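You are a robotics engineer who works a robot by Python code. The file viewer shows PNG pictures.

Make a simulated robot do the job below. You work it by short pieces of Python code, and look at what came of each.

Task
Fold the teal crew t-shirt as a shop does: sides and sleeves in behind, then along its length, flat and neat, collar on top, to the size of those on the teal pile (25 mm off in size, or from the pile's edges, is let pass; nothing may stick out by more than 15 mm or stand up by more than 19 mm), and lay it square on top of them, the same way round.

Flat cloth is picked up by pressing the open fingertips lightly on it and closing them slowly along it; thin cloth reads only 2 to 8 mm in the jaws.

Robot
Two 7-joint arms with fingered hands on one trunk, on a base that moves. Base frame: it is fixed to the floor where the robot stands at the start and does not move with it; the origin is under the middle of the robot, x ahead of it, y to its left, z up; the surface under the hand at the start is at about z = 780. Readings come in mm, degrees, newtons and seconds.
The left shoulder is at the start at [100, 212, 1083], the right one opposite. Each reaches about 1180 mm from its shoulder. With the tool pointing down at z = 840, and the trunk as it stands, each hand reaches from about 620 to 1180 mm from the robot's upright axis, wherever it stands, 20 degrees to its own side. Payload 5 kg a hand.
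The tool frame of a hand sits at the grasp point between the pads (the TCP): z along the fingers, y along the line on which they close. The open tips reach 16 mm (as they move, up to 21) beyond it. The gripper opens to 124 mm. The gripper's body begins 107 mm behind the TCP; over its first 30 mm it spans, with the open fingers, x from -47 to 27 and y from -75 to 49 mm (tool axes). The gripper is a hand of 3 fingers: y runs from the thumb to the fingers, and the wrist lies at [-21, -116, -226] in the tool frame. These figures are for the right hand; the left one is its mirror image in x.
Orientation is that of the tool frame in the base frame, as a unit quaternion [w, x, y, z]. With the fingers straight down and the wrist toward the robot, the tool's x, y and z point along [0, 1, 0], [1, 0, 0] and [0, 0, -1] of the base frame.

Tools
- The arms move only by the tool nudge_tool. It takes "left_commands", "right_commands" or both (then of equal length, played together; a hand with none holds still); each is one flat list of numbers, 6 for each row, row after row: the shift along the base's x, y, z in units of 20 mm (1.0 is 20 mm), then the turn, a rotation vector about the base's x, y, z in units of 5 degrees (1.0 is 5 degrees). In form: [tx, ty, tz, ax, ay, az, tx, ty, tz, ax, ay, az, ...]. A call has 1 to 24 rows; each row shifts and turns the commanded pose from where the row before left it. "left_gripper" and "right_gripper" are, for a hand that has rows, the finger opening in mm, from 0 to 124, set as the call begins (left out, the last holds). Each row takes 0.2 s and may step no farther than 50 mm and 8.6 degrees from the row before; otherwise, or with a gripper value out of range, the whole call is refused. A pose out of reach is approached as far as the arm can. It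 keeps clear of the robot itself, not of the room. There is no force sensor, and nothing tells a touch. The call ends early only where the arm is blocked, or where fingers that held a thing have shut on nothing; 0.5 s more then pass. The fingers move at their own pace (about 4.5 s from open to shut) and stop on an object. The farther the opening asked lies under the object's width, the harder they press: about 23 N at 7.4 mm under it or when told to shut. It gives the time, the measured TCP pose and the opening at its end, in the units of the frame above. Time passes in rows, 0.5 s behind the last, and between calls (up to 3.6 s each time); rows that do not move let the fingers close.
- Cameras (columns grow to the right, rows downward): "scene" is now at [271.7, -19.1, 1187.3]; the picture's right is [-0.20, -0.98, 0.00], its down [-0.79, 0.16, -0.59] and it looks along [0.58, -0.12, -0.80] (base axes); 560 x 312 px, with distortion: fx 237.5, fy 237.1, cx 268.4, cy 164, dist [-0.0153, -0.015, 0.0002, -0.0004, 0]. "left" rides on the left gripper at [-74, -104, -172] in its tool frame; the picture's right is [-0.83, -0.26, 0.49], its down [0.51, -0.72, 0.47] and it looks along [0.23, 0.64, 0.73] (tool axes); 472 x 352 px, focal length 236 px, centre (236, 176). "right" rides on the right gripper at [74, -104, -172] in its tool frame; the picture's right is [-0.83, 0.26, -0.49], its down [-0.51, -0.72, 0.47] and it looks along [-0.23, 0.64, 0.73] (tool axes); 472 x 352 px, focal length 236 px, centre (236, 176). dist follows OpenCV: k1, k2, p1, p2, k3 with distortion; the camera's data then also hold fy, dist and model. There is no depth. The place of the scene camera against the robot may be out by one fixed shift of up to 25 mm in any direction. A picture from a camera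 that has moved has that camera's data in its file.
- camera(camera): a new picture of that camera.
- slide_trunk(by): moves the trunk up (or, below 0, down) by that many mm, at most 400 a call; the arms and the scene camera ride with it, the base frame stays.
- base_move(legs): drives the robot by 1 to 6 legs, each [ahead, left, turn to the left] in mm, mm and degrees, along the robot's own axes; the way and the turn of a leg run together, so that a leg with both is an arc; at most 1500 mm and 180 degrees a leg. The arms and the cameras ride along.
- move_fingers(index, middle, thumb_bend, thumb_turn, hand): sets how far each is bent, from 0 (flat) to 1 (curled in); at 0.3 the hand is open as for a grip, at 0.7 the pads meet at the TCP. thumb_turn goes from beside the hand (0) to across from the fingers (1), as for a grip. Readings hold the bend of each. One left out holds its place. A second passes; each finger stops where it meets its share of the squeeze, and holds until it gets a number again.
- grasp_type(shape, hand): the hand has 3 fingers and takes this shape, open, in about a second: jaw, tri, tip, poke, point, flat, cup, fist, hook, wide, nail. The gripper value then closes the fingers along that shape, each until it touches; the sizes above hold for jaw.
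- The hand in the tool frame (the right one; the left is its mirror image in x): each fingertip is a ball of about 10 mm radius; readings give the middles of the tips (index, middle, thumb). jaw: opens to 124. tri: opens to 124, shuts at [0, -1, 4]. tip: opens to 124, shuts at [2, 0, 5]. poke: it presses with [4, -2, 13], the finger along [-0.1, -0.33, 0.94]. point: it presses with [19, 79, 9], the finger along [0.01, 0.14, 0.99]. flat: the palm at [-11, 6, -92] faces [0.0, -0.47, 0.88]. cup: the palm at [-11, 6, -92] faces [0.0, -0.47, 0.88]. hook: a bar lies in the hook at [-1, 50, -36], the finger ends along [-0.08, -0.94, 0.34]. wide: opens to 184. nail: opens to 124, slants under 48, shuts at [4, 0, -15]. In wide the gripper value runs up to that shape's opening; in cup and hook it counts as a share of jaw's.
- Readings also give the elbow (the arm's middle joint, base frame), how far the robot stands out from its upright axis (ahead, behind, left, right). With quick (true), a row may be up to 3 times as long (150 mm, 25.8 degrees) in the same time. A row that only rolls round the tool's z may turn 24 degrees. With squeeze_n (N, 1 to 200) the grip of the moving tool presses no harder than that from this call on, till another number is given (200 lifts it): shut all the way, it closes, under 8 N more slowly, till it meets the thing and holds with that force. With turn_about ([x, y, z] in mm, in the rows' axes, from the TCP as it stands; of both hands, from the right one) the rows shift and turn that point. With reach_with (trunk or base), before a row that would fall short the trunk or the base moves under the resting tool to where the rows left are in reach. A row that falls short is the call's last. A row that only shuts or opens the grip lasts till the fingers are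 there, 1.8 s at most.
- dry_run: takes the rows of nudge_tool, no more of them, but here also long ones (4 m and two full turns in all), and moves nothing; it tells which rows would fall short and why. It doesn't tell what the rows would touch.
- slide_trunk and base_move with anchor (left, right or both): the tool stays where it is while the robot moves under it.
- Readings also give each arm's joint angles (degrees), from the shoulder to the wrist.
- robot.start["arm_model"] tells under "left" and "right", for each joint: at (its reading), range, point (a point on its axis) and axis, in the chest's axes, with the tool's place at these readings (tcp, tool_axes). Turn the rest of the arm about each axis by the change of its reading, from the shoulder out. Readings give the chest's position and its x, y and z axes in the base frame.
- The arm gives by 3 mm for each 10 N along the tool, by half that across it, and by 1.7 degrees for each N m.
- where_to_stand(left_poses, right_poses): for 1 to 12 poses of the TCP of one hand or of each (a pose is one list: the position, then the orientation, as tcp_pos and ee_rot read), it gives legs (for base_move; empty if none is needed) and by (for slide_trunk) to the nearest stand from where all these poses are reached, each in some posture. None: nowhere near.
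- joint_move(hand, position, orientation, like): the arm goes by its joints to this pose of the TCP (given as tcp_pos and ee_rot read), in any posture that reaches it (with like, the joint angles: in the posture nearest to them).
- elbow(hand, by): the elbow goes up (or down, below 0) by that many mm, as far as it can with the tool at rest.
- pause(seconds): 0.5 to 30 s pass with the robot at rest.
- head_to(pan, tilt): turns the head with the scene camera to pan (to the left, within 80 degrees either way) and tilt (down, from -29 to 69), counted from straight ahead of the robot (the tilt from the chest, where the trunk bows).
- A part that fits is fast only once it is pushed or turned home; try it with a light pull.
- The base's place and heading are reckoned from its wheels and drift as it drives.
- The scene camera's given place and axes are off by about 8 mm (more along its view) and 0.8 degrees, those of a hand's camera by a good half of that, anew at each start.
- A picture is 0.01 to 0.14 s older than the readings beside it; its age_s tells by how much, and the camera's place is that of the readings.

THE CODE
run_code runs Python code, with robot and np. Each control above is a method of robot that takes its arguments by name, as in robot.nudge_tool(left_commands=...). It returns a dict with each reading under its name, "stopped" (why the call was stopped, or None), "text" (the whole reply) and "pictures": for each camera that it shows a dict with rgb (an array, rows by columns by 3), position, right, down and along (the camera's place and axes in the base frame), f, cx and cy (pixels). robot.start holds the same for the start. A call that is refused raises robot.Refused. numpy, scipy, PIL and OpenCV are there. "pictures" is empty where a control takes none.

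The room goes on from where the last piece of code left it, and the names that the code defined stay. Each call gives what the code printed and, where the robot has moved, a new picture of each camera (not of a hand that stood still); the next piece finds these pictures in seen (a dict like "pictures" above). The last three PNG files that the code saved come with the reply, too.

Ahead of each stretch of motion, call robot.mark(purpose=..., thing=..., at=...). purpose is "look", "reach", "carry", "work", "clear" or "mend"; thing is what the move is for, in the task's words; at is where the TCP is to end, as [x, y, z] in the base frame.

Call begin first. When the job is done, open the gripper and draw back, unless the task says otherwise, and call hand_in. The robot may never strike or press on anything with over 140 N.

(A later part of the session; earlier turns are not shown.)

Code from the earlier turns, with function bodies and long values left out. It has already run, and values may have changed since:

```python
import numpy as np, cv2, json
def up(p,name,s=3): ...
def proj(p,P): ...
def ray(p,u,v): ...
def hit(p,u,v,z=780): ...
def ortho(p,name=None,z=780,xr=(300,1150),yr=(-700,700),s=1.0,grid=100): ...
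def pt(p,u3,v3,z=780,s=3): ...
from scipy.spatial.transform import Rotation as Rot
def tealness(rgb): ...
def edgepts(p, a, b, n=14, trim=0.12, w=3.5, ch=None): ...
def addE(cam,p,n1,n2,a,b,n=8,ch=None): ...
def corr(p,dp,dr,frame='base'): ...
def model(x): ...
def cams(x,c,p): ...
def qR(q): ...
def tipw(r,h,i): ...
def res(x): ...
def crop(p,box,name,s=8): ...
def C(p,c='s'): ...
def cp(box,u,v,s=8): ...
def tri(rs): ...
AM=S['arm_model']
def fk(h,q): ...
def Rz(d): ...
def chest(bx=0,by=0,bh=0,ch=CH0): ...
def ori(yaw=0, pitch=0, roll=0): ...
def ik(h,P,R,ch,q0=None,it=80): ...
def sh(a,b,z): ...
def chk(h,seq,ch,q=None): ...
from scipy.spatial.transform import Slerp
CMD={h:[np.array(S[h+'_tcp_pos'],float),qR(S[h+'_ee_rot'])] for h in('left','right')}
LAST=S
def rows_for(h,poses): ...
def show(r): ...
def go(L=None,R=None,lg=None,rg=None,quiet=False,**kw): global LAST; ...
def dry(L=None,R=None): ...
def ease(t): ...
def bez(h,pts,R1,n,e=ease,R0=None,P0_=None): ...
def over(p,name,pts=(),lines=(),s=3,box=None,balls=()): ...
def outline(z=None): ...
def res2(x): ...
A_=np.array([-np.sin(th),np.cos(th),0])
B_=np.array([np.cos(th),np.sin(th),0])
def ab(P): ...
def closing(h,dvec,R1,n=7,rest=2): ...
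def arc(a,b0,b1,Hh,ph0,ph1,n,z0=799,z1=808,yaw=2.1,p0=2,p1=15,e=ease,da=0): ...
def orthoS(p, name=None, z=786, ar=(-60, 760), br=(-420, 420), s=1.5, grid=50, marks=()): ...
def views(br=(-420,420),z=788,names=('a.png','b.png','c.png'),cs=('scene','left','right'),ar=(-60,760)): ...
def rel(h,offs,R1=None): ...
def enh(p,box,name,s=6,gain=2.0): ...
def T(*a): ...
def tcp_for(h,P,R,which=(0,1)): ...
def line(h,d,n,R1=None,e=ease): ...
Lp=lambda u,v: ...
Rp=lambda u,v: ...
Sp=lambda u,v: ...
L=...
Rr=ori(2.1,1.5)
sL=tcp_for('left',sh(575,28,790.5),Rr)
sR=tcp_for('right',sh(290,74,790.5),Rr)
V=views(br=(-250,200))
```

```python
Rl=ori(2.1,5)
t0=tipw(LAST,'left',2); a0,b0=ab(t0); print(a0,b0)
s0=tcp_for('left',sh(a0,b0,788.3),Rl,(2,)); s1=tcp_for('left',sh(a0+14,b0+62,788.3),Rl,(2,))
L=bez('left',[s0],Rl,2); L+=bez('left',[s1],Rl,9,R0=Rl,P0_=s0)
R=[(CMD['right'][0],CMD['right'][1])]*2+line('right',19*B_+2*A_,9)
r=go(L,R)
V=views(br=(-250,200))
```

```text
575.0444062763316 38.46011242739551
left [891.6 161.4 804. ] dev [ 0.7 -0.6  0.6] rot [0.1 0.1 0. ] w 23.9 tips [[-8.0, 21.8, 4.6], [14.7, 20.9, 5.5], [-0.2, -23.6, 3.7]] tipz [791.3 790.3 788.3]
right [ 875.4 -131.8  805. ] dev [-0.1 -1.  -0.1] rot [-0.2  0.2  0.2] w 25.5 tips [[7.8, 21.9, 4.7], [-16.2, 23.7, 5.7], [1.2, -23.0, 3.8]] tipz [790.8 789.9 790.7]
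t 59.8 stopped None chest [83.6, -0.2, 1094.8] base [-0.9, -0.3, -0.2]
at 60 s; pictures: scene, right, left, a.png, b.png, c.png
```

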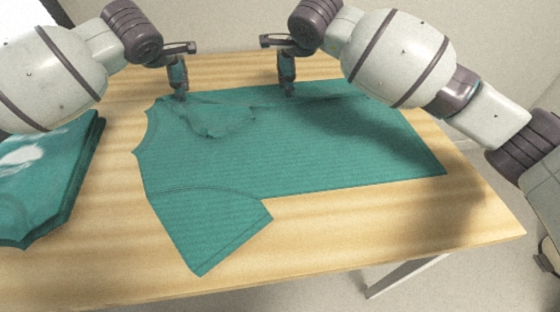

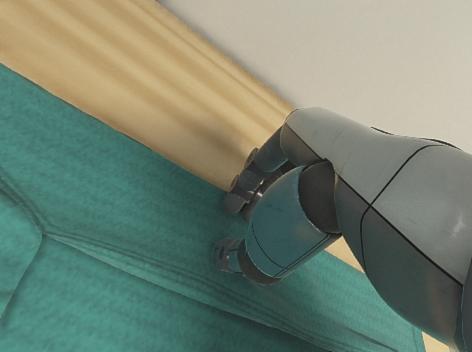

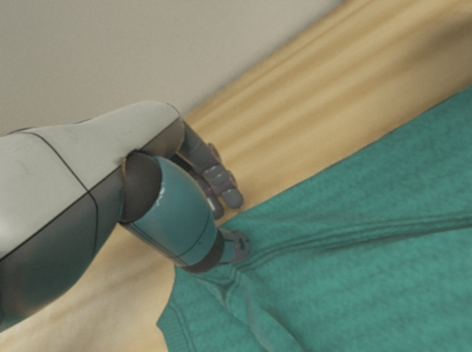

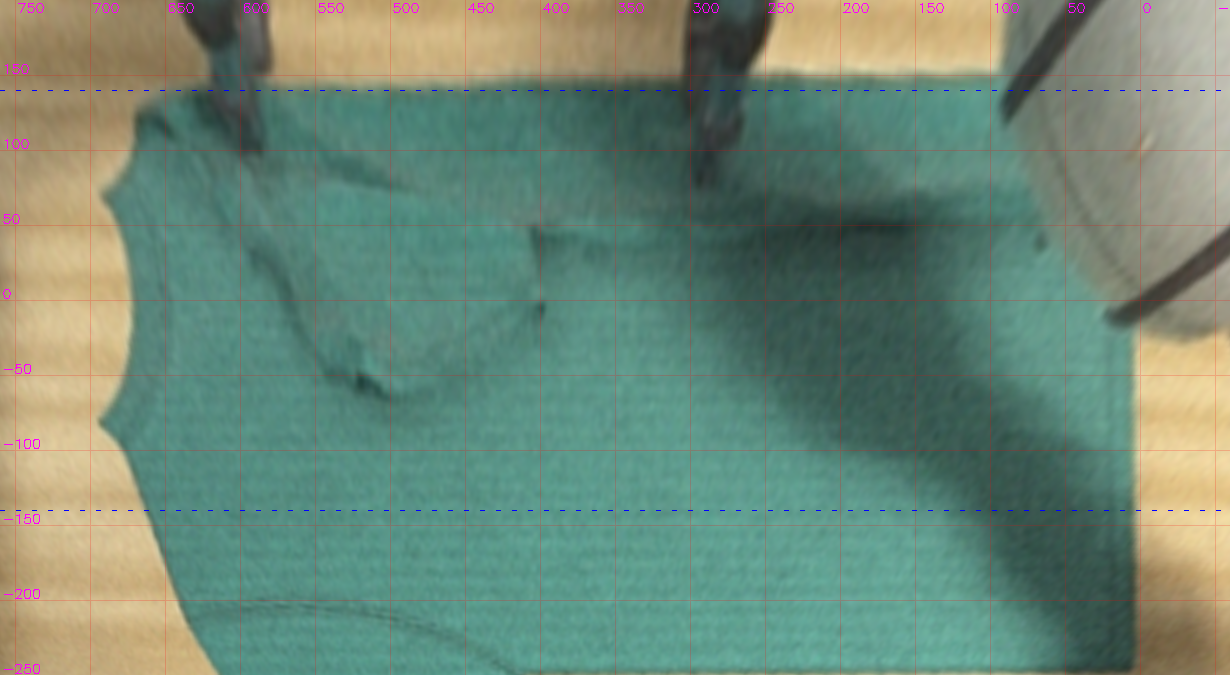

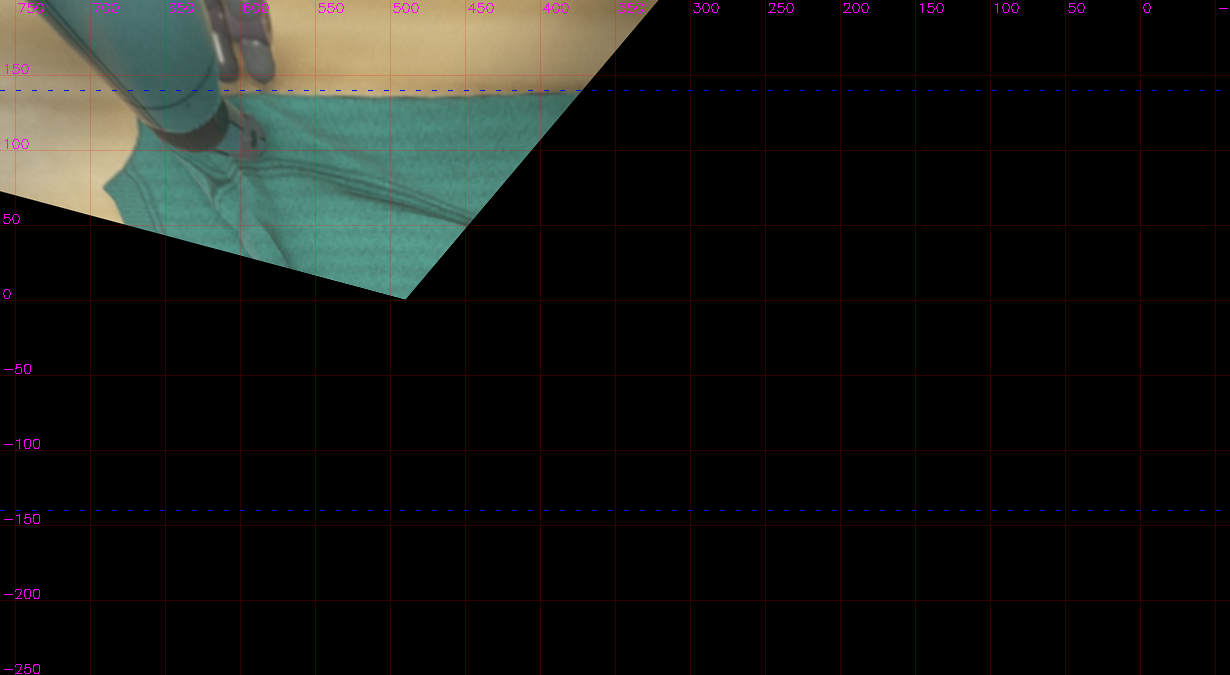

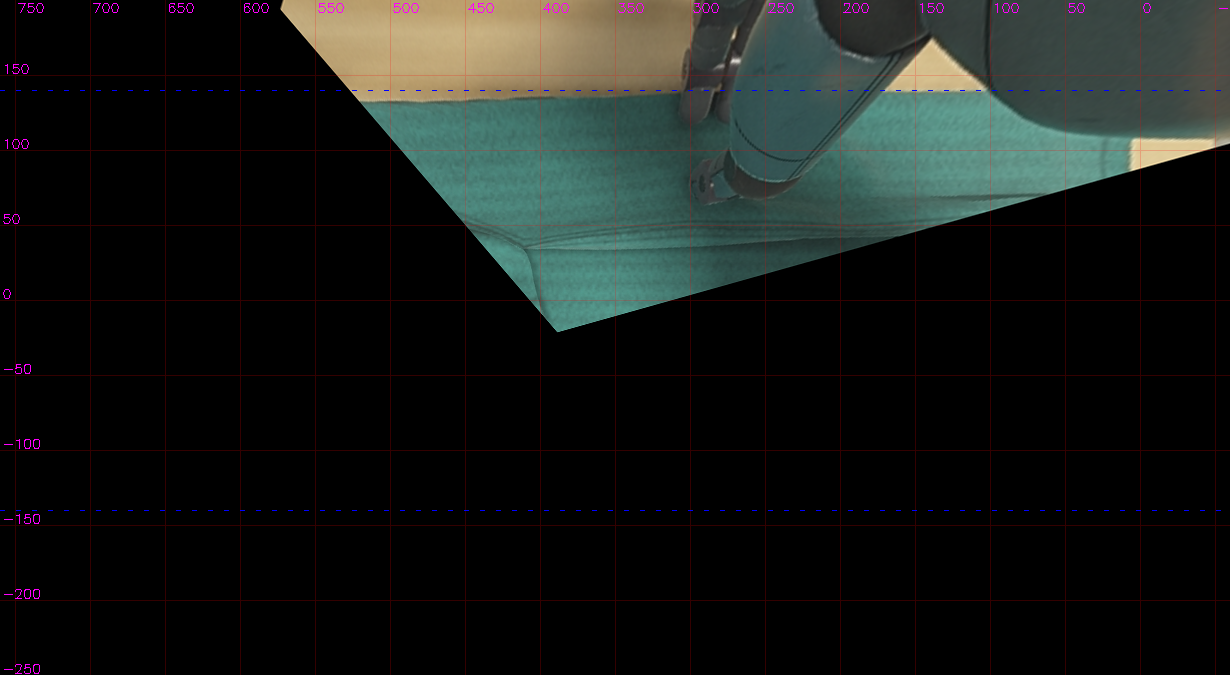

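```python
def Q(R): q=Rot.from_matrix(R).as_quat(); return [q[3],q[0],q[1],q[2]]
def PQ(P,R): return [float(v) for v in list(P)+Q(R)]
nl=[(sh(527,-369,797),ori(-8)),(sh(527,-300,930),ori(-5)),(sh(527,-140,985),ori(2,-5)),(sh(527,20,920),ori(8,-10)),(sh(527,85,812),ori(10,-12))]
nr=[(sh(25,-236,797),ori(2)),(sh(25,-140,875),ori(2,-5)),(sh(25,-50,812),ori(2,-12))]
print(robot.where_to_stand(left_poses=[PQ(*p) for p in nl],right_poses=[PQ(*p) for p in nr])['text'])
for bx,by in ((-170,0),(-190,-100),(-170,-150)):
    print(bx,by); chk('left',nl,chest(bx,by),LAST['left_joint angles']); chk('right',nr,chest(bx,by),LAST['right_joint angles'])
```

```text
legs: [[0.0, 75.0, 0.0]]
by: 200.0
-170 0
left [401.  82. 797.] err 0 0 [104.  50. -76. 141.  42. -91.  77.] elb [242. 555. 962.]
left [470.  84. 930.] err 0 0 [122.  48. -74. 132.  60. -93.  75.] elb [ 277.  542. 1065.]
left [630.  90. 985.] err 0 0 [130.  39. -77. 103.  67. -90.  64.] elb [ 324.  483. 1113.]
left [790.  96. 920.] err 0 0 [127.  26. -80.  70.  66. -83.  52.] elb [ 377.  386. 1092.]
left [855.  98. 812.] err 0 0 [121.  17. -81.  51.  64. -74.  45.] elb [ 396.  318. 1044.]
right [ 553. -415.  797.] err 0 0 [  89.   76.  -54.  114. -121.   62. -141.] elb [  58. -668. 1010.]
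right [ 649. -412.  875.] err 0 0 [ 107.   63.  -60.   97. -113.   74. -151.] elb [ 164. -625. 1018.]
right [ 739. -408.  812.] err 0 0 [ 115.   51.  -75.   75. -107.   71. -159.] elb [ 251. -564. 1029.]
-190 -100
left [401.  82. 797.] err 0 0 [ 99.  64. -70. 140.  46. -80.  66.] elb [126. 529. 986.]
left [470.  84. 930.] err 0 0 [115.  59. -66. 130.  61. -87.  62.] elb [ 180.  506. 1044.]
left [630.  90. 985.] err 0 0 [125.  46. -71. 101.  66. -89.  53.] elb [ 265.  434. 1085.]
left [790.  96. 920.] err 0 0 [124.  31. -75.  67.  64. -82.  43.] elb [ 338.  327. 1075.]
left [855.  98. 812.] err 0 0 [119.  21. -76.  45.  63. -73.  35.] elb [ 367.  250. 1036.]
right [ 553. -415.  797.] err 0 0 [  93.   66.  -58.  116. -128.   71. -133.] elb [ 110. -734.  976.]
right [ 649. -412.  875.] err 0 0 [ 111.   55.  -65.   98. -117.   77. -142.] elb [ 201. -687. 1016.]
right [ 739. -408.  812.] err 0 0 [ 117.   44.  -77.   75. -110.   72. -151.] elb [ 273. -621. 1030.]
-170 -150
left [401.  82. 797.] err 0 0 [ 97.  73. -68. 142.  47. -74.  63.] elb [  83.  511. 1011.]
left [470.  84. 930.] err 0 0 [112.  67. -63. 133.  64. -85.  58.] elb [ 145.  489. 1045.]
left [630.  90. 985.] err 0 0 [123.  52. -68. 104.  67. -89.  50.] elb [ 252.  417. 1075.]
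left [790.  96. 920.] err 0 0 [123.  36. -73.  72.  64. -83.  41.] elb [ 335.  318. 1066.]
left [855.  98. 812.] err 0 0 [118.  27. -74.  52.  63. -74.  35.] elb [ 367.  251. 1028.]
right [ 553. -415.  797.] err 0 0 [  94.   63.  -60.  121. -131.   75. -127.] elb [ 149. -772.  966.]
right [ 649. -412.  875.] err 0 0 [ 111.   53.  -66.  103. -119.   80. -136.] elb [ 233. -727. 1013.]
right [ 739. -408.  812.] err 0 0 [ 116.   43.  -77.   81. -113.   74. -144.] elb [ 297. -665. 1025.]
at 60 s; pictures: scene
```

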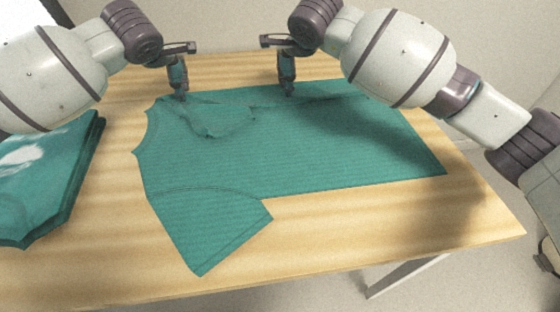

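```python
robot.mark(purpose='reach',thing='near sleeve and near hem corner of the teal t-shirt',at=sh(527,-369,797).tolist())
r=go(bez('left',[CMD['left'][0]+[0,0,110],sh(570,-30,900)],ori(-2,0),10),bez('right',[CMD['right'][0]+[0,0,110],sh(90,-20,900)],ori(2,0),10),quiet=True)
r=robot.slide_trunk(by=200,anchor='both'); LAST=r; show(r); print(r['text'])
V=views(br=(-420,200))
```

```text
left [738.8 136.6 900. ] dev [ 0.4 -0.5  0. ] rot [0.  0.2 0.1] w 24.4 tips [[-8.0, 21.8, 4.6], [14.7, 20.9, 5.5], [-0.2, -23.6, 3.7]] tipz [885.3 884.4 886.4]
right [ 766.3 -342.9  899.6] dev [ 0.2 -0.7 -0.4] rot [0.2 0.  0.3] w 25.5 tips [[7.8, 21.9, 4.7], [-16.2, 23.7, 5.7], [1.2, -23.0, 3.8]] tipz [884.9 883.9 885.8]
t 66.0 stopped None chest [43.1, 0.1, 1288.2] base [-0.9, -0.3, -0.2]
t: 66.0
left_tcp_pos: [738.8, 136.6, 900.0]
left_ee_rot: [-0.001, 0.719, 0.695, -0.001]
left_grip_width: 24.4
left_shape: jaw
left_bend: [0.63, 0.62, 0.62, 1.0]
left_fingertips: [[-8.0, 21.8, 4.6], [14.7, 20.9, 5.5], [-0.2, -23.6, 3.7]]
left_joint angles: [89.5, 46.7, -79.2, 110.3, 39.1, -72.0, 65.9]
left_elbow: [387.0, 536.1, 1143.0]
right_tcp_pos: [766.3, -342.9, 899.6]
right_ee_rot: [-0.001, 0.693, 0.721, 0.001]
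right_grip_width: 25.5
right_shape: jaw
right_bend: [0.62, 0.62, 0.62, 1.0]
right_fingertips: [[7.8, 21.9, 4.7], [-16.2, 23.7, 5.7], [1.2, -23.0, 3.8]]
right_joint angles: [76.4, 60.6, -60.9, 103.0, -131.3, 60.5, -138.0]
right_elbow: [281.0, -613.0, 1137.1]
trunk travel left (down, up): [-471.0, 92.0]
robot x, y, heading: [-0.9, -0.3, -0.2]
stands out: [840.0, 260.0, 620.0, 710.0]
chest position: [43.1, 0.1, 1288.2]
chest axes: [[0.9177, 0.0, -0.3972], [0.0, 1.0, 0.0], [0.3972, 0.0, 0.9177]]
head pan, tilt: [-6.0, 50.1]
at 66 s; pictures: scene, right, left, a.png, b.png, c.png
```

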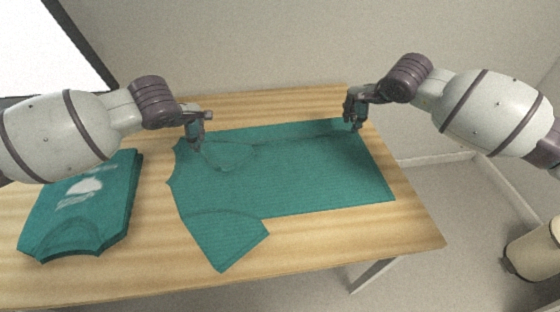

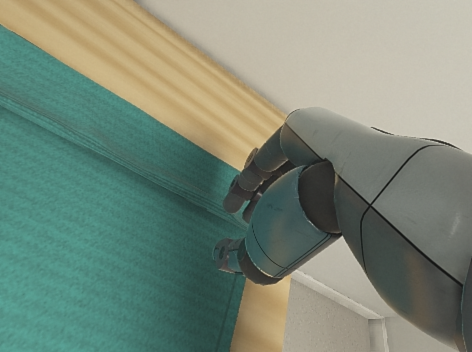

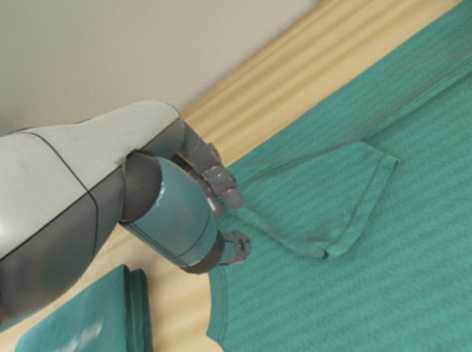

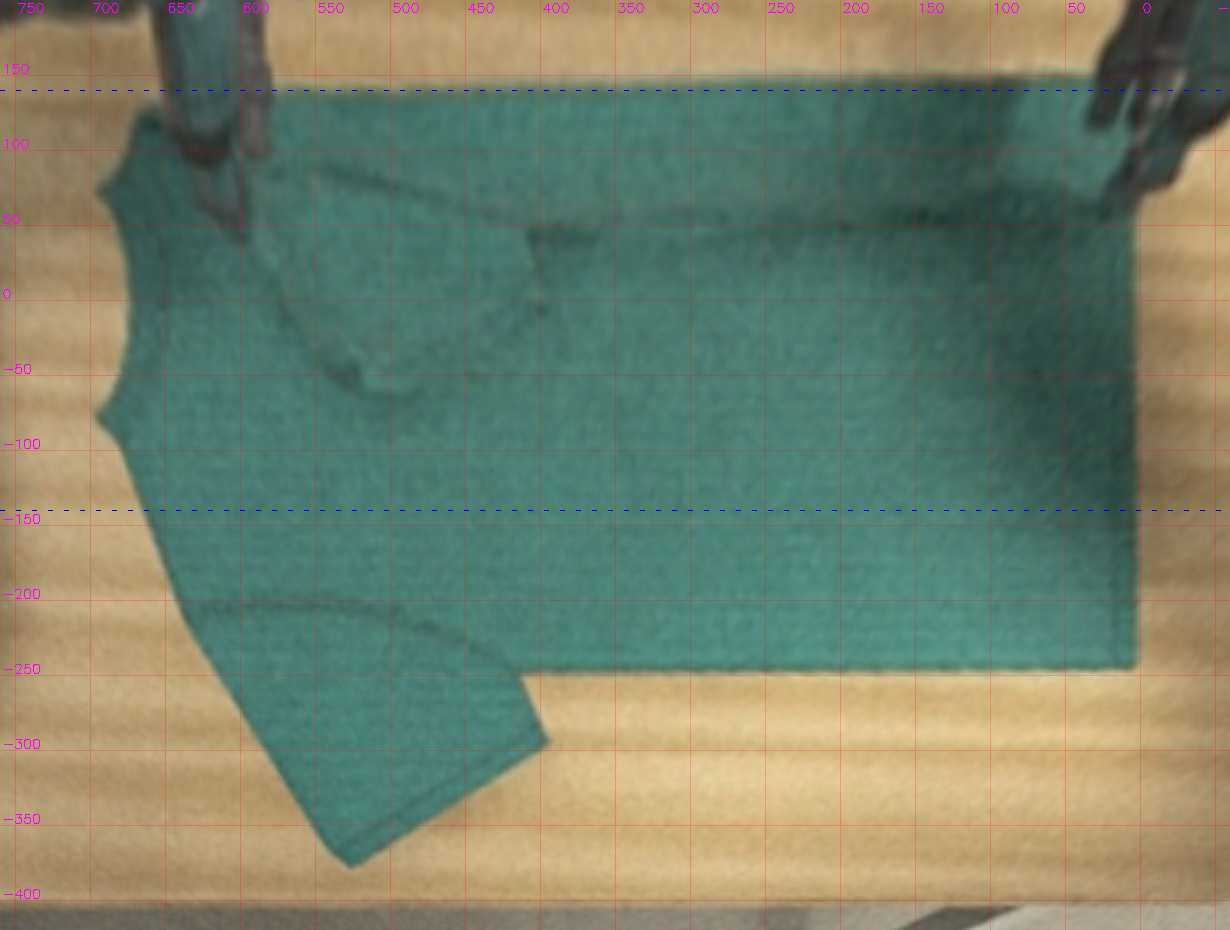

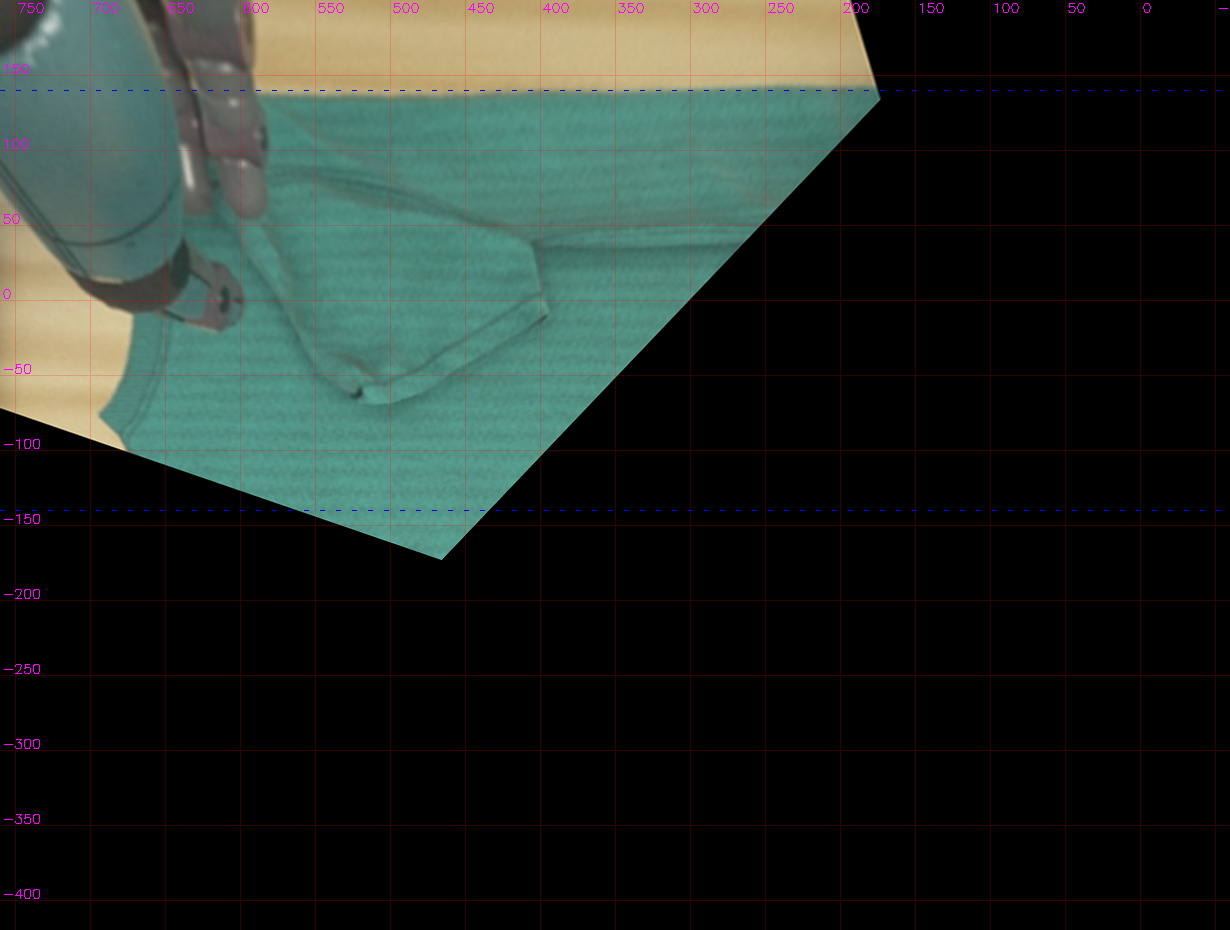

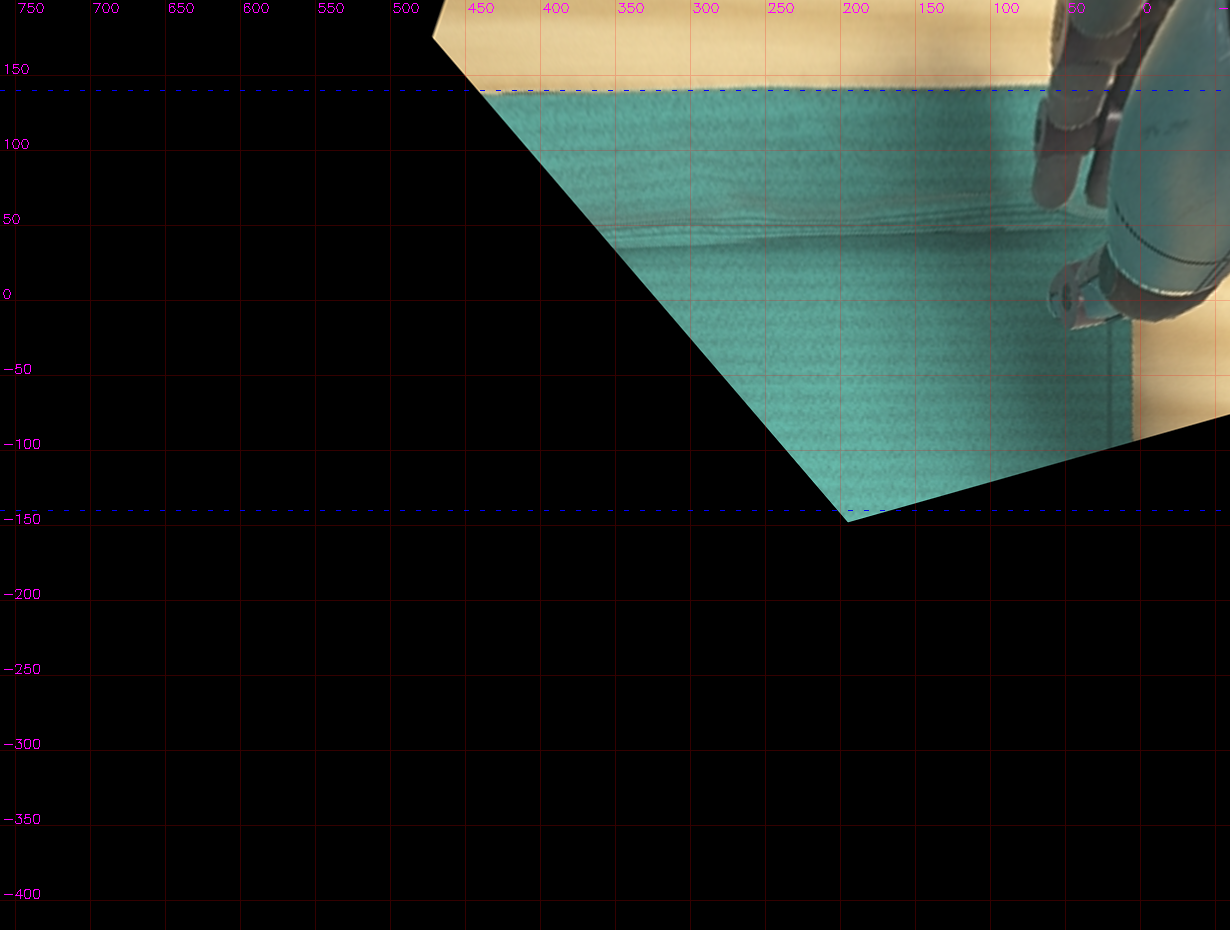

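```python
CH1=(np.array(LAST['chest position']),np.array(LAST['chest axes']).T)
nl=[(sh(525,-368,840),ori(-10,2)),(sh(525,-368,797),ori(-10,2)),(sh(524,-350,797),ori(-10,2)),(sh(525,-290,920),ori(-6)),(sh(525,-140,975),ori(2,-5)),(sh(525,10,925),ori(8,-12)),(sh(525,75,815),ori(12,-20))]
nr=[(sh(24,-236,840),ori(2,2)),(sh(24,-236,797),ori(2,2)),(sh(24,-216,797),ori(2,2)),(sh(24,-195,845),ori(2)),(sh(24,-140,865),ori(2,-5)),(sh(24,-85,845),ori(2,-12)),(sh(24,-60,812),ori(2,-20))]
print(dry(nl,nr))
chk('left',nl,CH1,LAST['left_joint angles']); chk('right',nr,CH1,LAST['right_joint angles'])
```

```text
left hand would fall short: row 1, 4 (row 1: joint 4 at its end (1 is at the shoulder); short by 51.0 mm and 1.0 degrees; another posture of the arm reaches the last pose; with reach_with the robot looks for a place from which the rows are in reach)
left fingertips at the last pose, as now bent (base frame): [[865.0, 91.0, 804.0], [860.0, 114.0, 804.0], [823.0, 91.0, 820.0]]
right fingertips at the last pose, as now bent (base frame): [[748.0, -402.0, 800.0], [749.0, -426.0, 800.0], [705.0, -411.0, 817.0]]
left [402.  80. 840.] err 58 6 [ 66.  52. -87. 142.   7. -90.  81.] elb [ 281.  568. 1045.]
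left [402.  80. 797.] err 18 2 [ 57.  51. -82. 142.   1. -86.  78.] elb [ 244.  564. 1010.]
left [420.  79. 797.] err 3 0 [ 55.  51. -78. 142.   3. -85.  75.] elb [ 239.  560. 1002.]
left [480.  82. 920.] err 26 3 [ 84.  51. -84. 142.  28. -92.  84.] elb [ 352.  559. 1121.]
left [630.  88. 975.] err 0 0 [ 96.  46. -80. 125.  47. -89.  79.] elb [ 406.  529. 1179.]
left [780.  94. 925.] err 0 0 [ 97.  36. -81.  96.  54. -81.  69.] elb [ 454.  466. 1172.]
left [845.  96. 815.] err 0 0 [ 93.  27. -82.  73.  58. -74.  60.] elb [ 478.  397. 1130.]
right [ 553. -416.  840.] err 0 0 [  55.   87.  -62.  125. -148.   42. -118.] elb [ 107. -687. 1239.]
right [ 553. -416.  797.] err 0 0 [  50.   84.  -61.  122. -153.   41. -115.] elb [ 115. -684. 1214.]
right [ 573. -415.  797.] err 0 0 [  51.   82.  -59.  120. -150.   42. -119.] elb [ 124. -680. 1200.]
right [ 594. -415.  845.] err 0 0 [  60.   82.  -61.  120. -139.   46. -126.] elb [ 135. -681. 1211.]
right [ 649. -413.  865.] err 0 0 [  70.   75.  -63.  113. -127.   55. -137.] elb [ 184. -666. 1187.]
right [ 704. -411.  845.] err 0 0 [  79.   67.  -69.  100. -119.   60. -145.] elb [ 251. -637. 1166.]
right [ 729. -410.  812.] err 0 0 [  86.   60.  -78.   89. -112.   63. -150.] elb [ 304. -609. 1163.]
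at 66 s; pictures: scene
```

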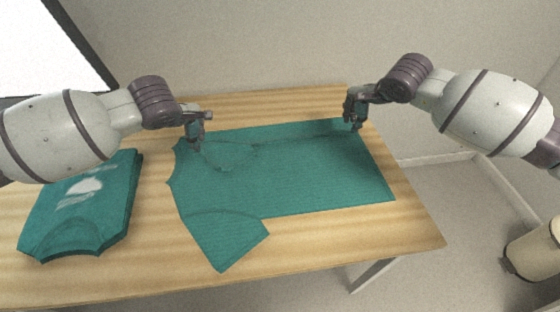

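```python
def interp(seq,n=3):
    out=[seq[0]]
    for (p,r),(q,s) in zip(seq[:-1],seq[1:]):
        sl=Slerp([0,1],Rot.from_matrix([r,s]))
        for i in range(1,n+1): out.append((p+(q-p)*i/n,sl(i/n).as_matrix()))
    return out
def score(h,seq,ch,q0):
    rg=np.array(AM[h]['range']); q=np.array(q0,float); worst=0; mm=999; PT=[]; QS=[]
    for i,(P,R) in enumerate(seq):
        q,ep,er,pts=ik(h,P,R,ch,q,it=80 if i==0 else 30); worst=max(worst,ep+5*er)
        m=np.minimum(q-rg[:,0],rg[:,1]-q); m[3]=min(m[3],q[3]-12); mm=min(mm,m.min()); PT.append(pts); QS.append(q)
    return worst,mm,PT,QS
qL=LAST['left_joint angles']; qR_=LAST['right_joint angles']
def s3(b,yaw,p0=0,p1=0): return [(sh(15,b,800),ori(yaw,p0)),(sh(150,b,960),ori(yaw,p0)),(sh(350,b,1050),ori(yaw,(p0+p1)/2)),(sh(550,b,960),ori(yaw,p1)),(sh(670,b,820),ori(yaw,p1))]
for bx,by in ((-110,0),(-110,-100),(0,-100),(-60,-150)):
    ch=chest(bx,by,0,CH1); f=lambda h,s:'%s %.0f/%.0f'%((h[0],)+score(h,s,ch,qL if h=='left' else qR_)[:2])
    print(bx,by,'near',f('left',nl),f('right',nr))
    print('   s3 left N yaw-88,-45,0,45,92',[f('left',s3(-120,y)) for y in (-88,-45,2,47,92)])
    print('   s3 right F yaw -45,0,45,92,135',[f('right',s3(120,y)) for y in (-43,2,47,92,137)])
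    print('   s4 pick left',[f('left',[(sh(350,-120,810),ori(y)),(sh(450,-120,1170),ori(y))]) for y in (2,47,92)],'right',[f('right',[(sh(350,120,810),ori(y)),(sh(450,120,1170),ori(y))]) for y in (2,47,92,137)])
```

```text
-110 0 near l 0/7 r 0/12
   s3 left N yaw-88,-45,0,45,92 ['l 2594/-8', 'l 0/6', 'l 100/2', 'l 469/-0', 'l 457/2']
   s3 right F yaw -45,0,45,92,135 ['r 225/-8', 'r 84/2', 'r 509/-1', 'r 775/-6', 'r 1047/2']
   s4 pick left ['l 0/22', 'l 0/12', 'l 0/4'] right ['r 0/33', 'r 361/1', 'r 655/3', 'r 957/-8']
-110 -100 near l 0/6 r 0/15
   s3 left N yaw-88,-45,0,45,92 ['l 0/15', 'l 0/21', 'l 0/13', 'l 100/2', 'l 224/2']
   s3 right F yaw -45,0,45,92,135 ['r 311/-4', 'r 231/-2', 'r 445/1', 'r 720/-8', 'r 1010/2']
   s4 pick left ['l 0/25', 'l 0/11', 'l 0/5'] right ['r 0/22', 'r 309/2', 'r 644/-5', 'r 930/-8']
0 -100 near l 124/2 r 0/6
   s3 left N yaw-88,-45,0,45,92 ['l 0/25', 'l 0/26', 'l 0/18', 'l 0/5', 'l 182/2']
   s3 right F yaw -45,0,45,92,135 ['r 243/2', 'r 55/2', 'r 331/2', 'r 695/-5', 'r 926/-8']
   s4 pick left ['l 0/20', 'l 0/7', 'l 1/2'] right ['r 0/22', 'r 74/2', 'r 561/2', 'r 801/-2']
-60 -150 near l 14/2 r 0/8
   s3 left N yaw-88,-45,0,45,92 ['l 0/27', 'l 0/30', 'l 0/22', 'l 0/10', 'l 153/2']
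   s3 right F yaw -45,0,45,92,135 ['r 390/5', 'r 342/-8', 'r 408/-8', 'r 739/-6', 'r 974/-8']
   s4 pick left ['l 0/25', 'l 0/11', 'l 0/5'] right ['r 0/22', 'r 174/2', 'r 587/2', 'r 858/-8']
at 66 s; pictures: none, as the robot has not moved
```

```python
qRf=np.array(qR_,float); qRf[4]+=180; qRf[5]*=-1; qRf[6]+=180
print(qRf, fk('right',qRf)[0], fk('right',qR_)[0])
for bx,by in ((-110,0),(-110,-100),(-120,-50),(0,-100),(0,0)):
    ch=chest(bx,by,0,CH1); f=lambda h,s:'%s %.0f/%.0f'%((h[0],)+score(h,s,ch,qL if h=='left' else qRf)[:2])
    print(bx,by,'near',f('left',nl),f('right',nr))
    print('   s3 right F yaw -45,0,45,92,135',[f('right',s3(120,y)) for y in (-43,2,47,92,137)],' right N',[f('right',s3(-120,y)) for y in (2,47,92)],'left F',[f('left',s3(120,y)) for y in (2,-43,-88)])
    print('   s4 pick right',[f('right',[(sh(350,120,810),ori(y)),(sh(450,120,1170),ori(y))]) for y in (2,47,92,137)])
```

```text
[ 76.4  60.6 -60.9 103.   48.7 -60.5  42. ] [ 817.7 -342.4  -69.6] [ 817.7 -342.5  -69.5]
-110 0 near l 0/7 r 0/32
   s3 right F yaw -45,0,45,92,135 ['r 199/7', 'r 81/6', 'r 67/-8', 'r 146/6', 'r 222/10']  right N ['r 0/27', 'r 0/33', 'r 0/28'] left F ['l 1747/-8', 'l 1248/-8', 'l 255/6']
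   s4 pick right ['r 0/31', 'r 0/11', 'r 81/-7', 'r 162/10']
-110 -100 near l 0/6 r 0/27
   s3 right F yaw -45,0,45,92,135 ['r 314/-4', 'r 227/-2', 'r 155/6', 'r 167/6', 'r 260/9']  right N ['r 0/15', 'r 0/21', 'r 0/16'] left F ['l 1500/-8', 'l 1695/-8', 'l 179/-8']
   s4 pick right ['r 0/20', 'r 1441/-8', 'r 90/-8', 'r 170/7']
-120 -50 near l 0/7 r 0/30
   s3 right F yaw -45,0,45,92,135 ['r 272/6', 'r 183/-8', 'r 109/6', 'r 153/-4', 'r 253/9']  right N ['r 0/20', 'r 0/27', 'r 0/21'] left F ['l 298/-8', 'l 234/-8', 'l 217/7']
   s4 pick right ['r 0/24', 'r 1664/-8', 'r 95/-8', 'r 174/8']
0 -100 near l 124/2 r 0/13
   s3 right F yaw -45,0,45,92,135 ['r 241/2', 'r 53/2', 'r 0/4', 'r 1025/-8', 'r 178/-8']  right N ['r 0/18', 'r 0/26', 'r 0/24'] left F ['l 136/2', 'l 39/-1', 'l 1790/-8']
   s4 pick right ['r 0/26', 'r 0/35', 'r 0/21', 'r 67/-8']
0 0 near l 89/2 r 0/19
   s3 right F yaw -45,0,45,92,135 ['r 79/2', 'r 0/17', 'r 0/21', 'r 975/-8', 'r 119/-5']  right N ['r 0/19', 'r 0/25', 'r 0/36'] left F ['l 1726/-8', 'l 2377/-8', 'l 1229/-8']
   s4 pick right ['r 0/26', 'r 0/42', 'r 0/25', 'r 47/-8']
at 66 s; pictures: none, as the robot has not moved
```

```python
r=robot.slide_trunk(by=88,anchor='both'); LAST=r; show(r)
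CH2=(np.array(LAST['chest position']),np.array(LAST['chest axes']).T); print(CH2)
print(dry(nl,nr))
chk('left',nl,CH2,LAST['left_joint angles']); chk('right',nr,CH2,LAST['right_joint angles'])
r=robot.head_to(pan=-6,tilt=60)
```

```text
left [739.1 136.7 899.1] dev [ 0.7 -0.4 -0.9] rot [0.1 0.1 0.1] w 24.4 tips [[-8.0, 21.8, 4.6], [14.7, 20.9, 5.5], [-0.2, -23.6, 3.7]] tipz [884.5 883.6 885.4]
right [ 766.8 -343.2  899.2] dev [ 0.7 -1.  -0.8] rot [0.2 0.  0.3] w 25.5 tips [[7.8, 21.9, 4.7], [-16.2, 23.7, 5.7], [1.2, -23.0, 3.8]] tipz [884.5 883.5 885.4]
t 68.1 stopped None chest [-11.7, -0.1, 1378.2] base [-0.9, -0.3, -0.2]
(array([ -11.7,   -0.1, 1378.2]), array([[ 1. ,  0. ,  0.1],
       [ 0. ,  1. ,  0. ],
       [-0.1,  0. ,  1. ]]))
every row is in reach
left fingertips at the last pose, as now bent (base frame): [[865.0, 91.0, 804.0], [860.0, 114.0, 804.0], [823.0, 91.0, 820.0]]
right fingertips at the last pose, as now bent (base frame): [[748.0, -402.0, 800.0], [749.0, -426.0, 800.0], [705.0, -411.0, 817.0]]
left [402.  80. 840.] err 0 0 [ 54.  50. -95. 134.   3. -77.  85.] elb [ 246.  556. 1141.]
left [402.  80. 797.] err 0 0 [ 49.  49. -94. 129.  -1. -74.  85.] elb [ 229.  550. 1117.]
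left [420.  79. 797.] err 0 0 [ 48.  49. -91. 128.   1. -73.  82.] elb [ 228.  548. 1114.]
left [480.  82. 920.] err 0 0 [ 59.  49. -83. 133.  20. -82.  78.] elb [ 275.  549. 1163.]
left [630.  88. 975.] err 0 0 [ 70.  42. -77. 114.  38. -82.  73.] elb [ 346.  507. 1205.]
left [780.  94. 925.] err 0 0 [ 73.  30. -77.  82.  47. -75.  62.] elb [ 403.  422. 1203.]
left [845.  96. 815.] err 0 0 [ 71.  17. -76.  50.  54. -66.  49.] elb [ 431.  314. 1173.]
right [ 553. -416.  840.] err 0 0 [  39.   75.  -64.  112. -152.   39. -120.] elb [ 100. -667. 1254.]
right [ 553. -416.  797.] err 0 0 [  31.   72.  -58.  108. -155.   38. -121.] elb [  97. -656. 1217.]
right [ 573. -415.  797.] err 0 0 [  33.   70.  -58.  106. -153.   38. -124.] elb [ 107. -650. 1206.]
right [ 594. -415.  845.] err 0 0 [  45.   72.  -66.  107. -144.   42. -128.] elb [ 130. -655. 1239.]
right [ 649. -413.  865.] err 0 0 [  59.   67.  -74.   99. -131.   47. -137.] elb [ 186. -638. 1243.]
right [ 704. -411.  845.] err 0 0 [  69.   58.  -83.   85. -118.   49. -146.] elb [ 256. -600. 1242.]
right [ 729. -410.  812.] err 0 0 [  75.   50.  -92.   72. -106.   51. -155.] elb [ 313. -558. 1243.]
at 69 s; pictures: scene
```

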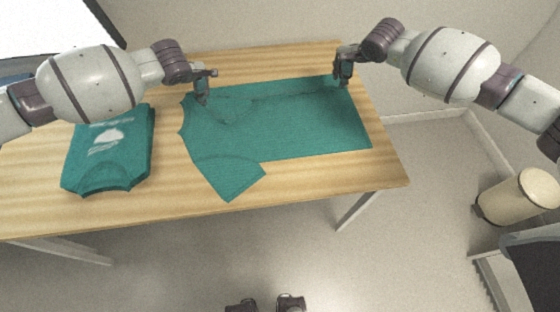

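```python
gL=sh(525,-367,822); gR=sh(24,-236,822)
robot.mark(purpose='reach',thing='near sleeve tip and near hem corner of the teal t-shirt',at=sh(525,-367,798).tolist())
r=go(bez('left',[gL+[30,0,75],gL],ori(-10,2),14),bez('right',[gR+[20,0,75],gR],ori(2.1,2),14))
def local(h,name,a0,b0,half=90,z=786,s=6):
    p=C(robot.camera(camera=h)['pictures'][h],h[0].upper())
    mk=[ab(tipw(LAST,h,i)) for i in range(3)]; print(h,np.round(mk))
    orthoS(p,name,z=z,ar=(a0-half,a0+half),br=(b0-half,b0+half),s=s,grid=20,marks=mk); return p
pL=local('left','a.png',510,-330,z=784); pR=local('right','b.png',50,-220,z=784)
```

```text
left [403.7  79.4 823. ] dev [ 0.4 -0.2  1. ] rot [ 0.3 -0.1 -0.3] w 24.4 tips [[-8.0, 21.8, 4.6], [14.7, 20.9, 5.5], [-0.2, -23.6, 3.7]] tipz [809.1 808.3 808.5]
right [ 552.9 -416.2  822.7] dev [ 0.2 -0.   0.7] rot [-0.1  0.1  0. ] w 25.5 tips [[7.8, 21.9, 4.7], [-16.2, 23.7, 5.7], [1.2, -23.0, 3.8]] tipz [808.7 807.8 808.2]
t 72.3 stopped None chest [-12.9, -0.0, 1378.4] base [-0.9, -0.3, -0.2]
left [[ 512. -347.]
 [ 535. -343.]
 [ 530. -390.]]
right [[  32. -214.]
 [   8. -212.]
 [  25. -259.]]
at 72 s; pictures: scene, right, left, a.png, b.png
```

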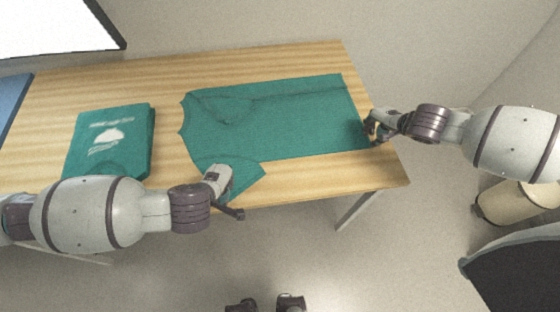

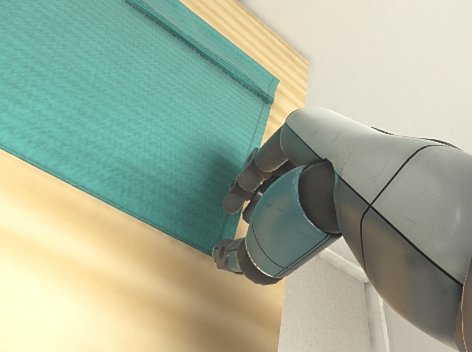

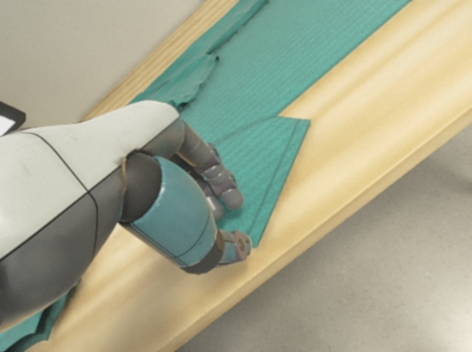

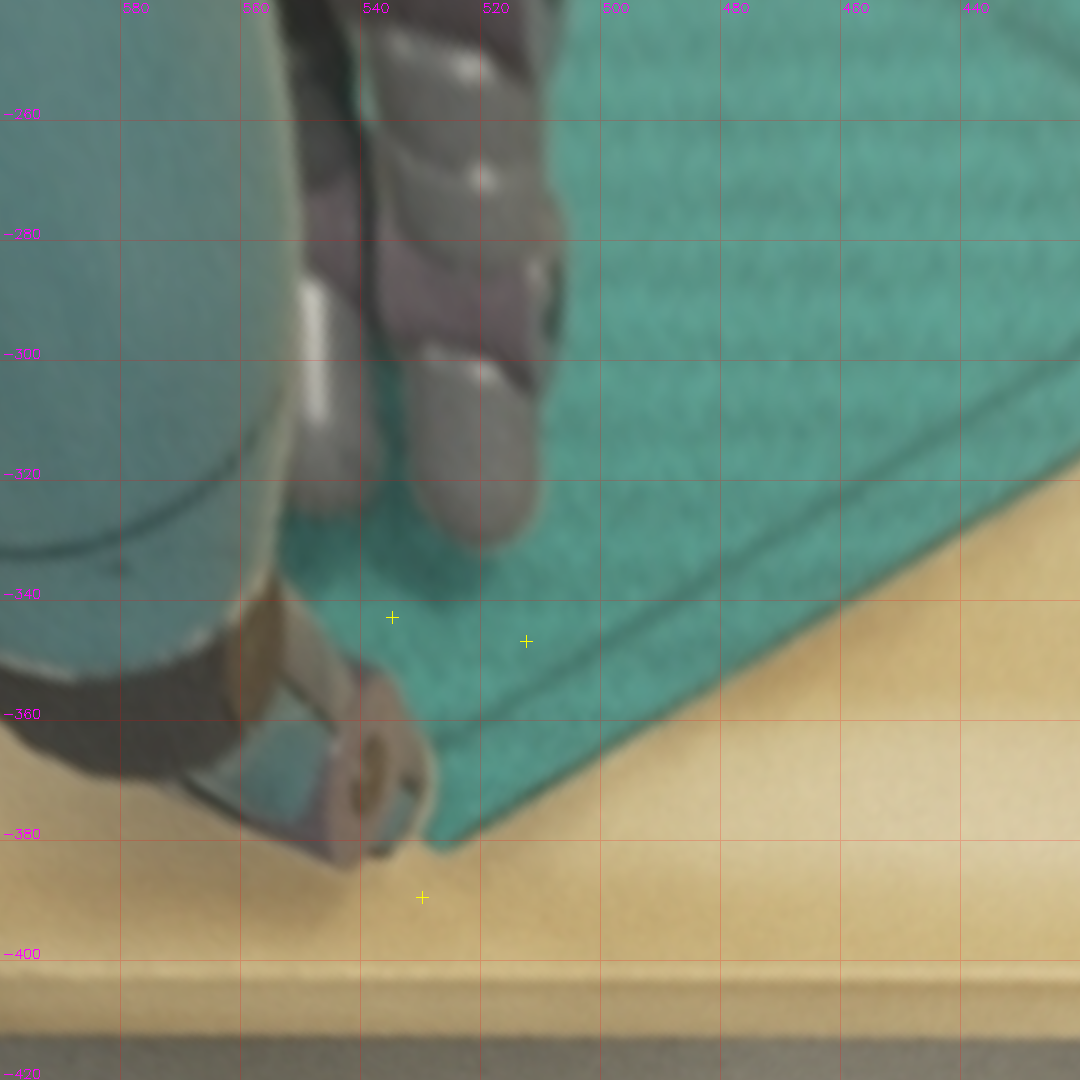

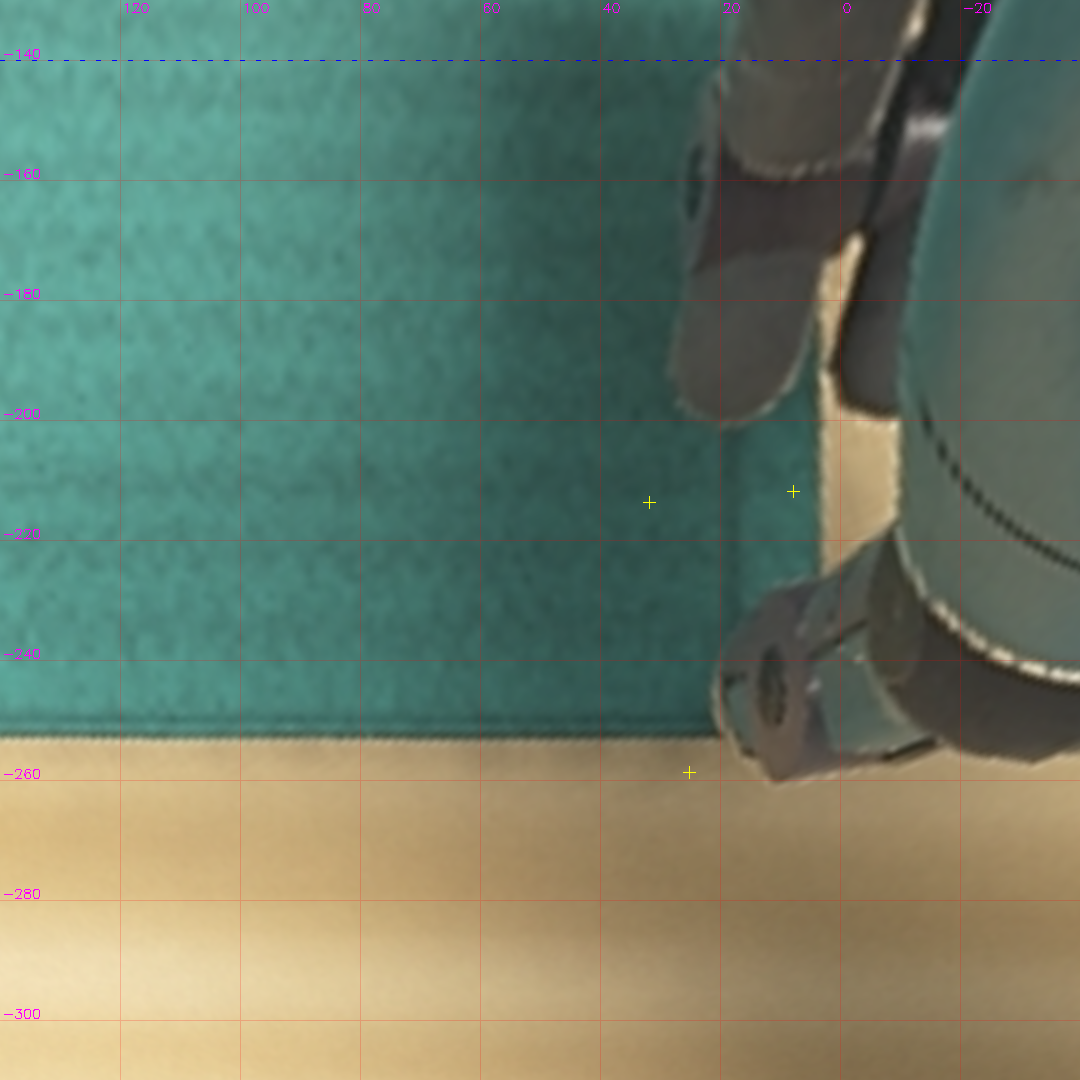

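```python
gL=sh(523,-370,797); gR=sh(25,-241,797)
r=go(bez('left',[gL+[0,0,8],gL],ori(-10,3),5),bez('right',[gR+[0,0,8],gR],ori(2.1,3),5))
```

```text
left [401.5  77.1 797.8] dev [ 1.1 -0.4  0.8] rot [ 0.3  0.  -0.2] w 24.4 tips [[-8.0, 21.8, 4.6], [14.7, 20.9, 5.5], [-0.2, -23.6, 3.7]] tipz [784.3 783.4 782.9]
right [ 548.1 -416.2  797.6] dev [ 0.4 -0.8  0.6] rot [-0.2  0.2  0. ] w 25.5 tips [[7.8, 21.9, 4.7], [-16.2, 23.7, 5.7], [1.2, -23.0, 3.8]] tipz [783.9 783.1 782.7]
t 73.6 stopped None chest [-12.9, 0.1, 1378.4] base [-0.9, -0.3, -0.2]
at 74 s; pictures: scene, right, left
```

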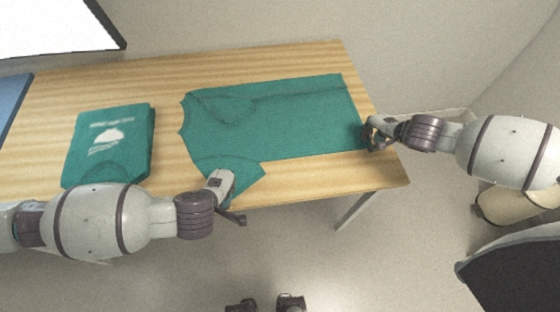

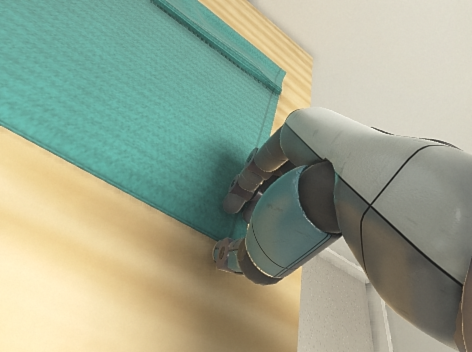

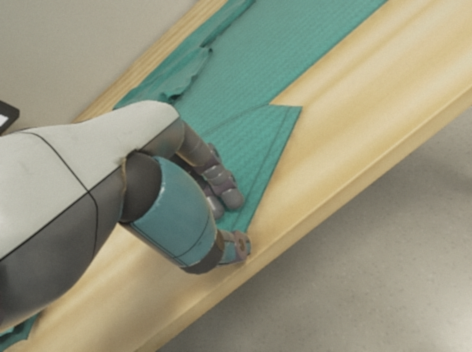

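```python
r=go(line('left',[0,0,-4],2),line('right',[0,0,-4],2))
```

```text
left [400.1  76.9 797.2] dev [-0.3 -0.6  4.2] rot [ 0.1  0.4 -0.2] w 25.0 tips [[-8.0, 21.8, 4.6], [14.7, 20.9, 5.5], [-0.3, -22.4, 3.3]] tipz [783.6 782.7 782.9]
right [ 547.4 -415.7  797.1] dev [-0.3 -0.3  4.1] rot [-0.1  0.4  0. ] w 26.0 tips [[7.8, 21.9, 4.7], [-16.2, 23.7, 5.7], [-0.4, -24.0, 3.2]] tipz [783.4 782.5 782.8]
t 74.5 stopped None chest [-14.3, 0.6, 1378.5] base [-0.9, -0.3, -0.2]
at 75 s; pictures: scene
```

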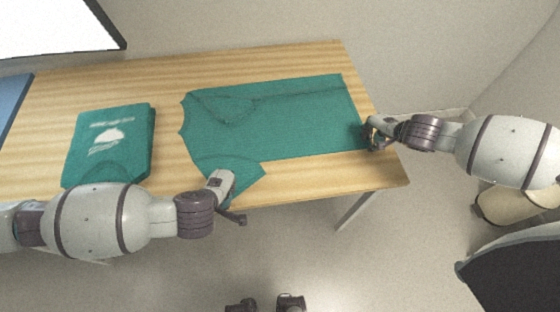

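```python
dl=ori(-10)[:,1]; dr=ori(2.1)[:,1]
r=go(closing('left',16*dl+[0,0,1.5],ori(-10,3),6,2),closing('right',16*dr+[0,0,1.5],ori(2.1,3),6,2),0,0)
pL=robot.camera(camera='left')['pictures']['left']; pR=robot.camera(camera='right')['pictures']['right']
enh(pL,(170,140,330,300),'a.png',6,1.3); enh(pR,(140,140,300,300),'b.png',6,1.3)
```

```text
left [415.7  73.2 797.3] dev [-0.4 -1.6  2.8] rot [ 0.2  0.1 -0.2] w 0.0 tips [[-7.2, 3.8, 4.4], [15.7, -0.3, 3.4], [2.0, -7.6, 3.9]] tipz [783.1 783.9 783. ]
right [ 563.8 -415.1  796.9] dev [ 0.1 -0.3  2.4] rot [0.  0.2 0.1] w 0.0 tips [[5.5, 5.7, 4.9], [-15.2, -0.5, 4.4], [-2.3, -6.6, 3.7]] tipz [782.3 782.5 782.9]
t 76.7 stopped None chest [-13.3, 0.0, 1378.6] base [-0.8, -0.3, -0.2]
at 77 s; pictures: scene, right, left, a.png, b.png
```

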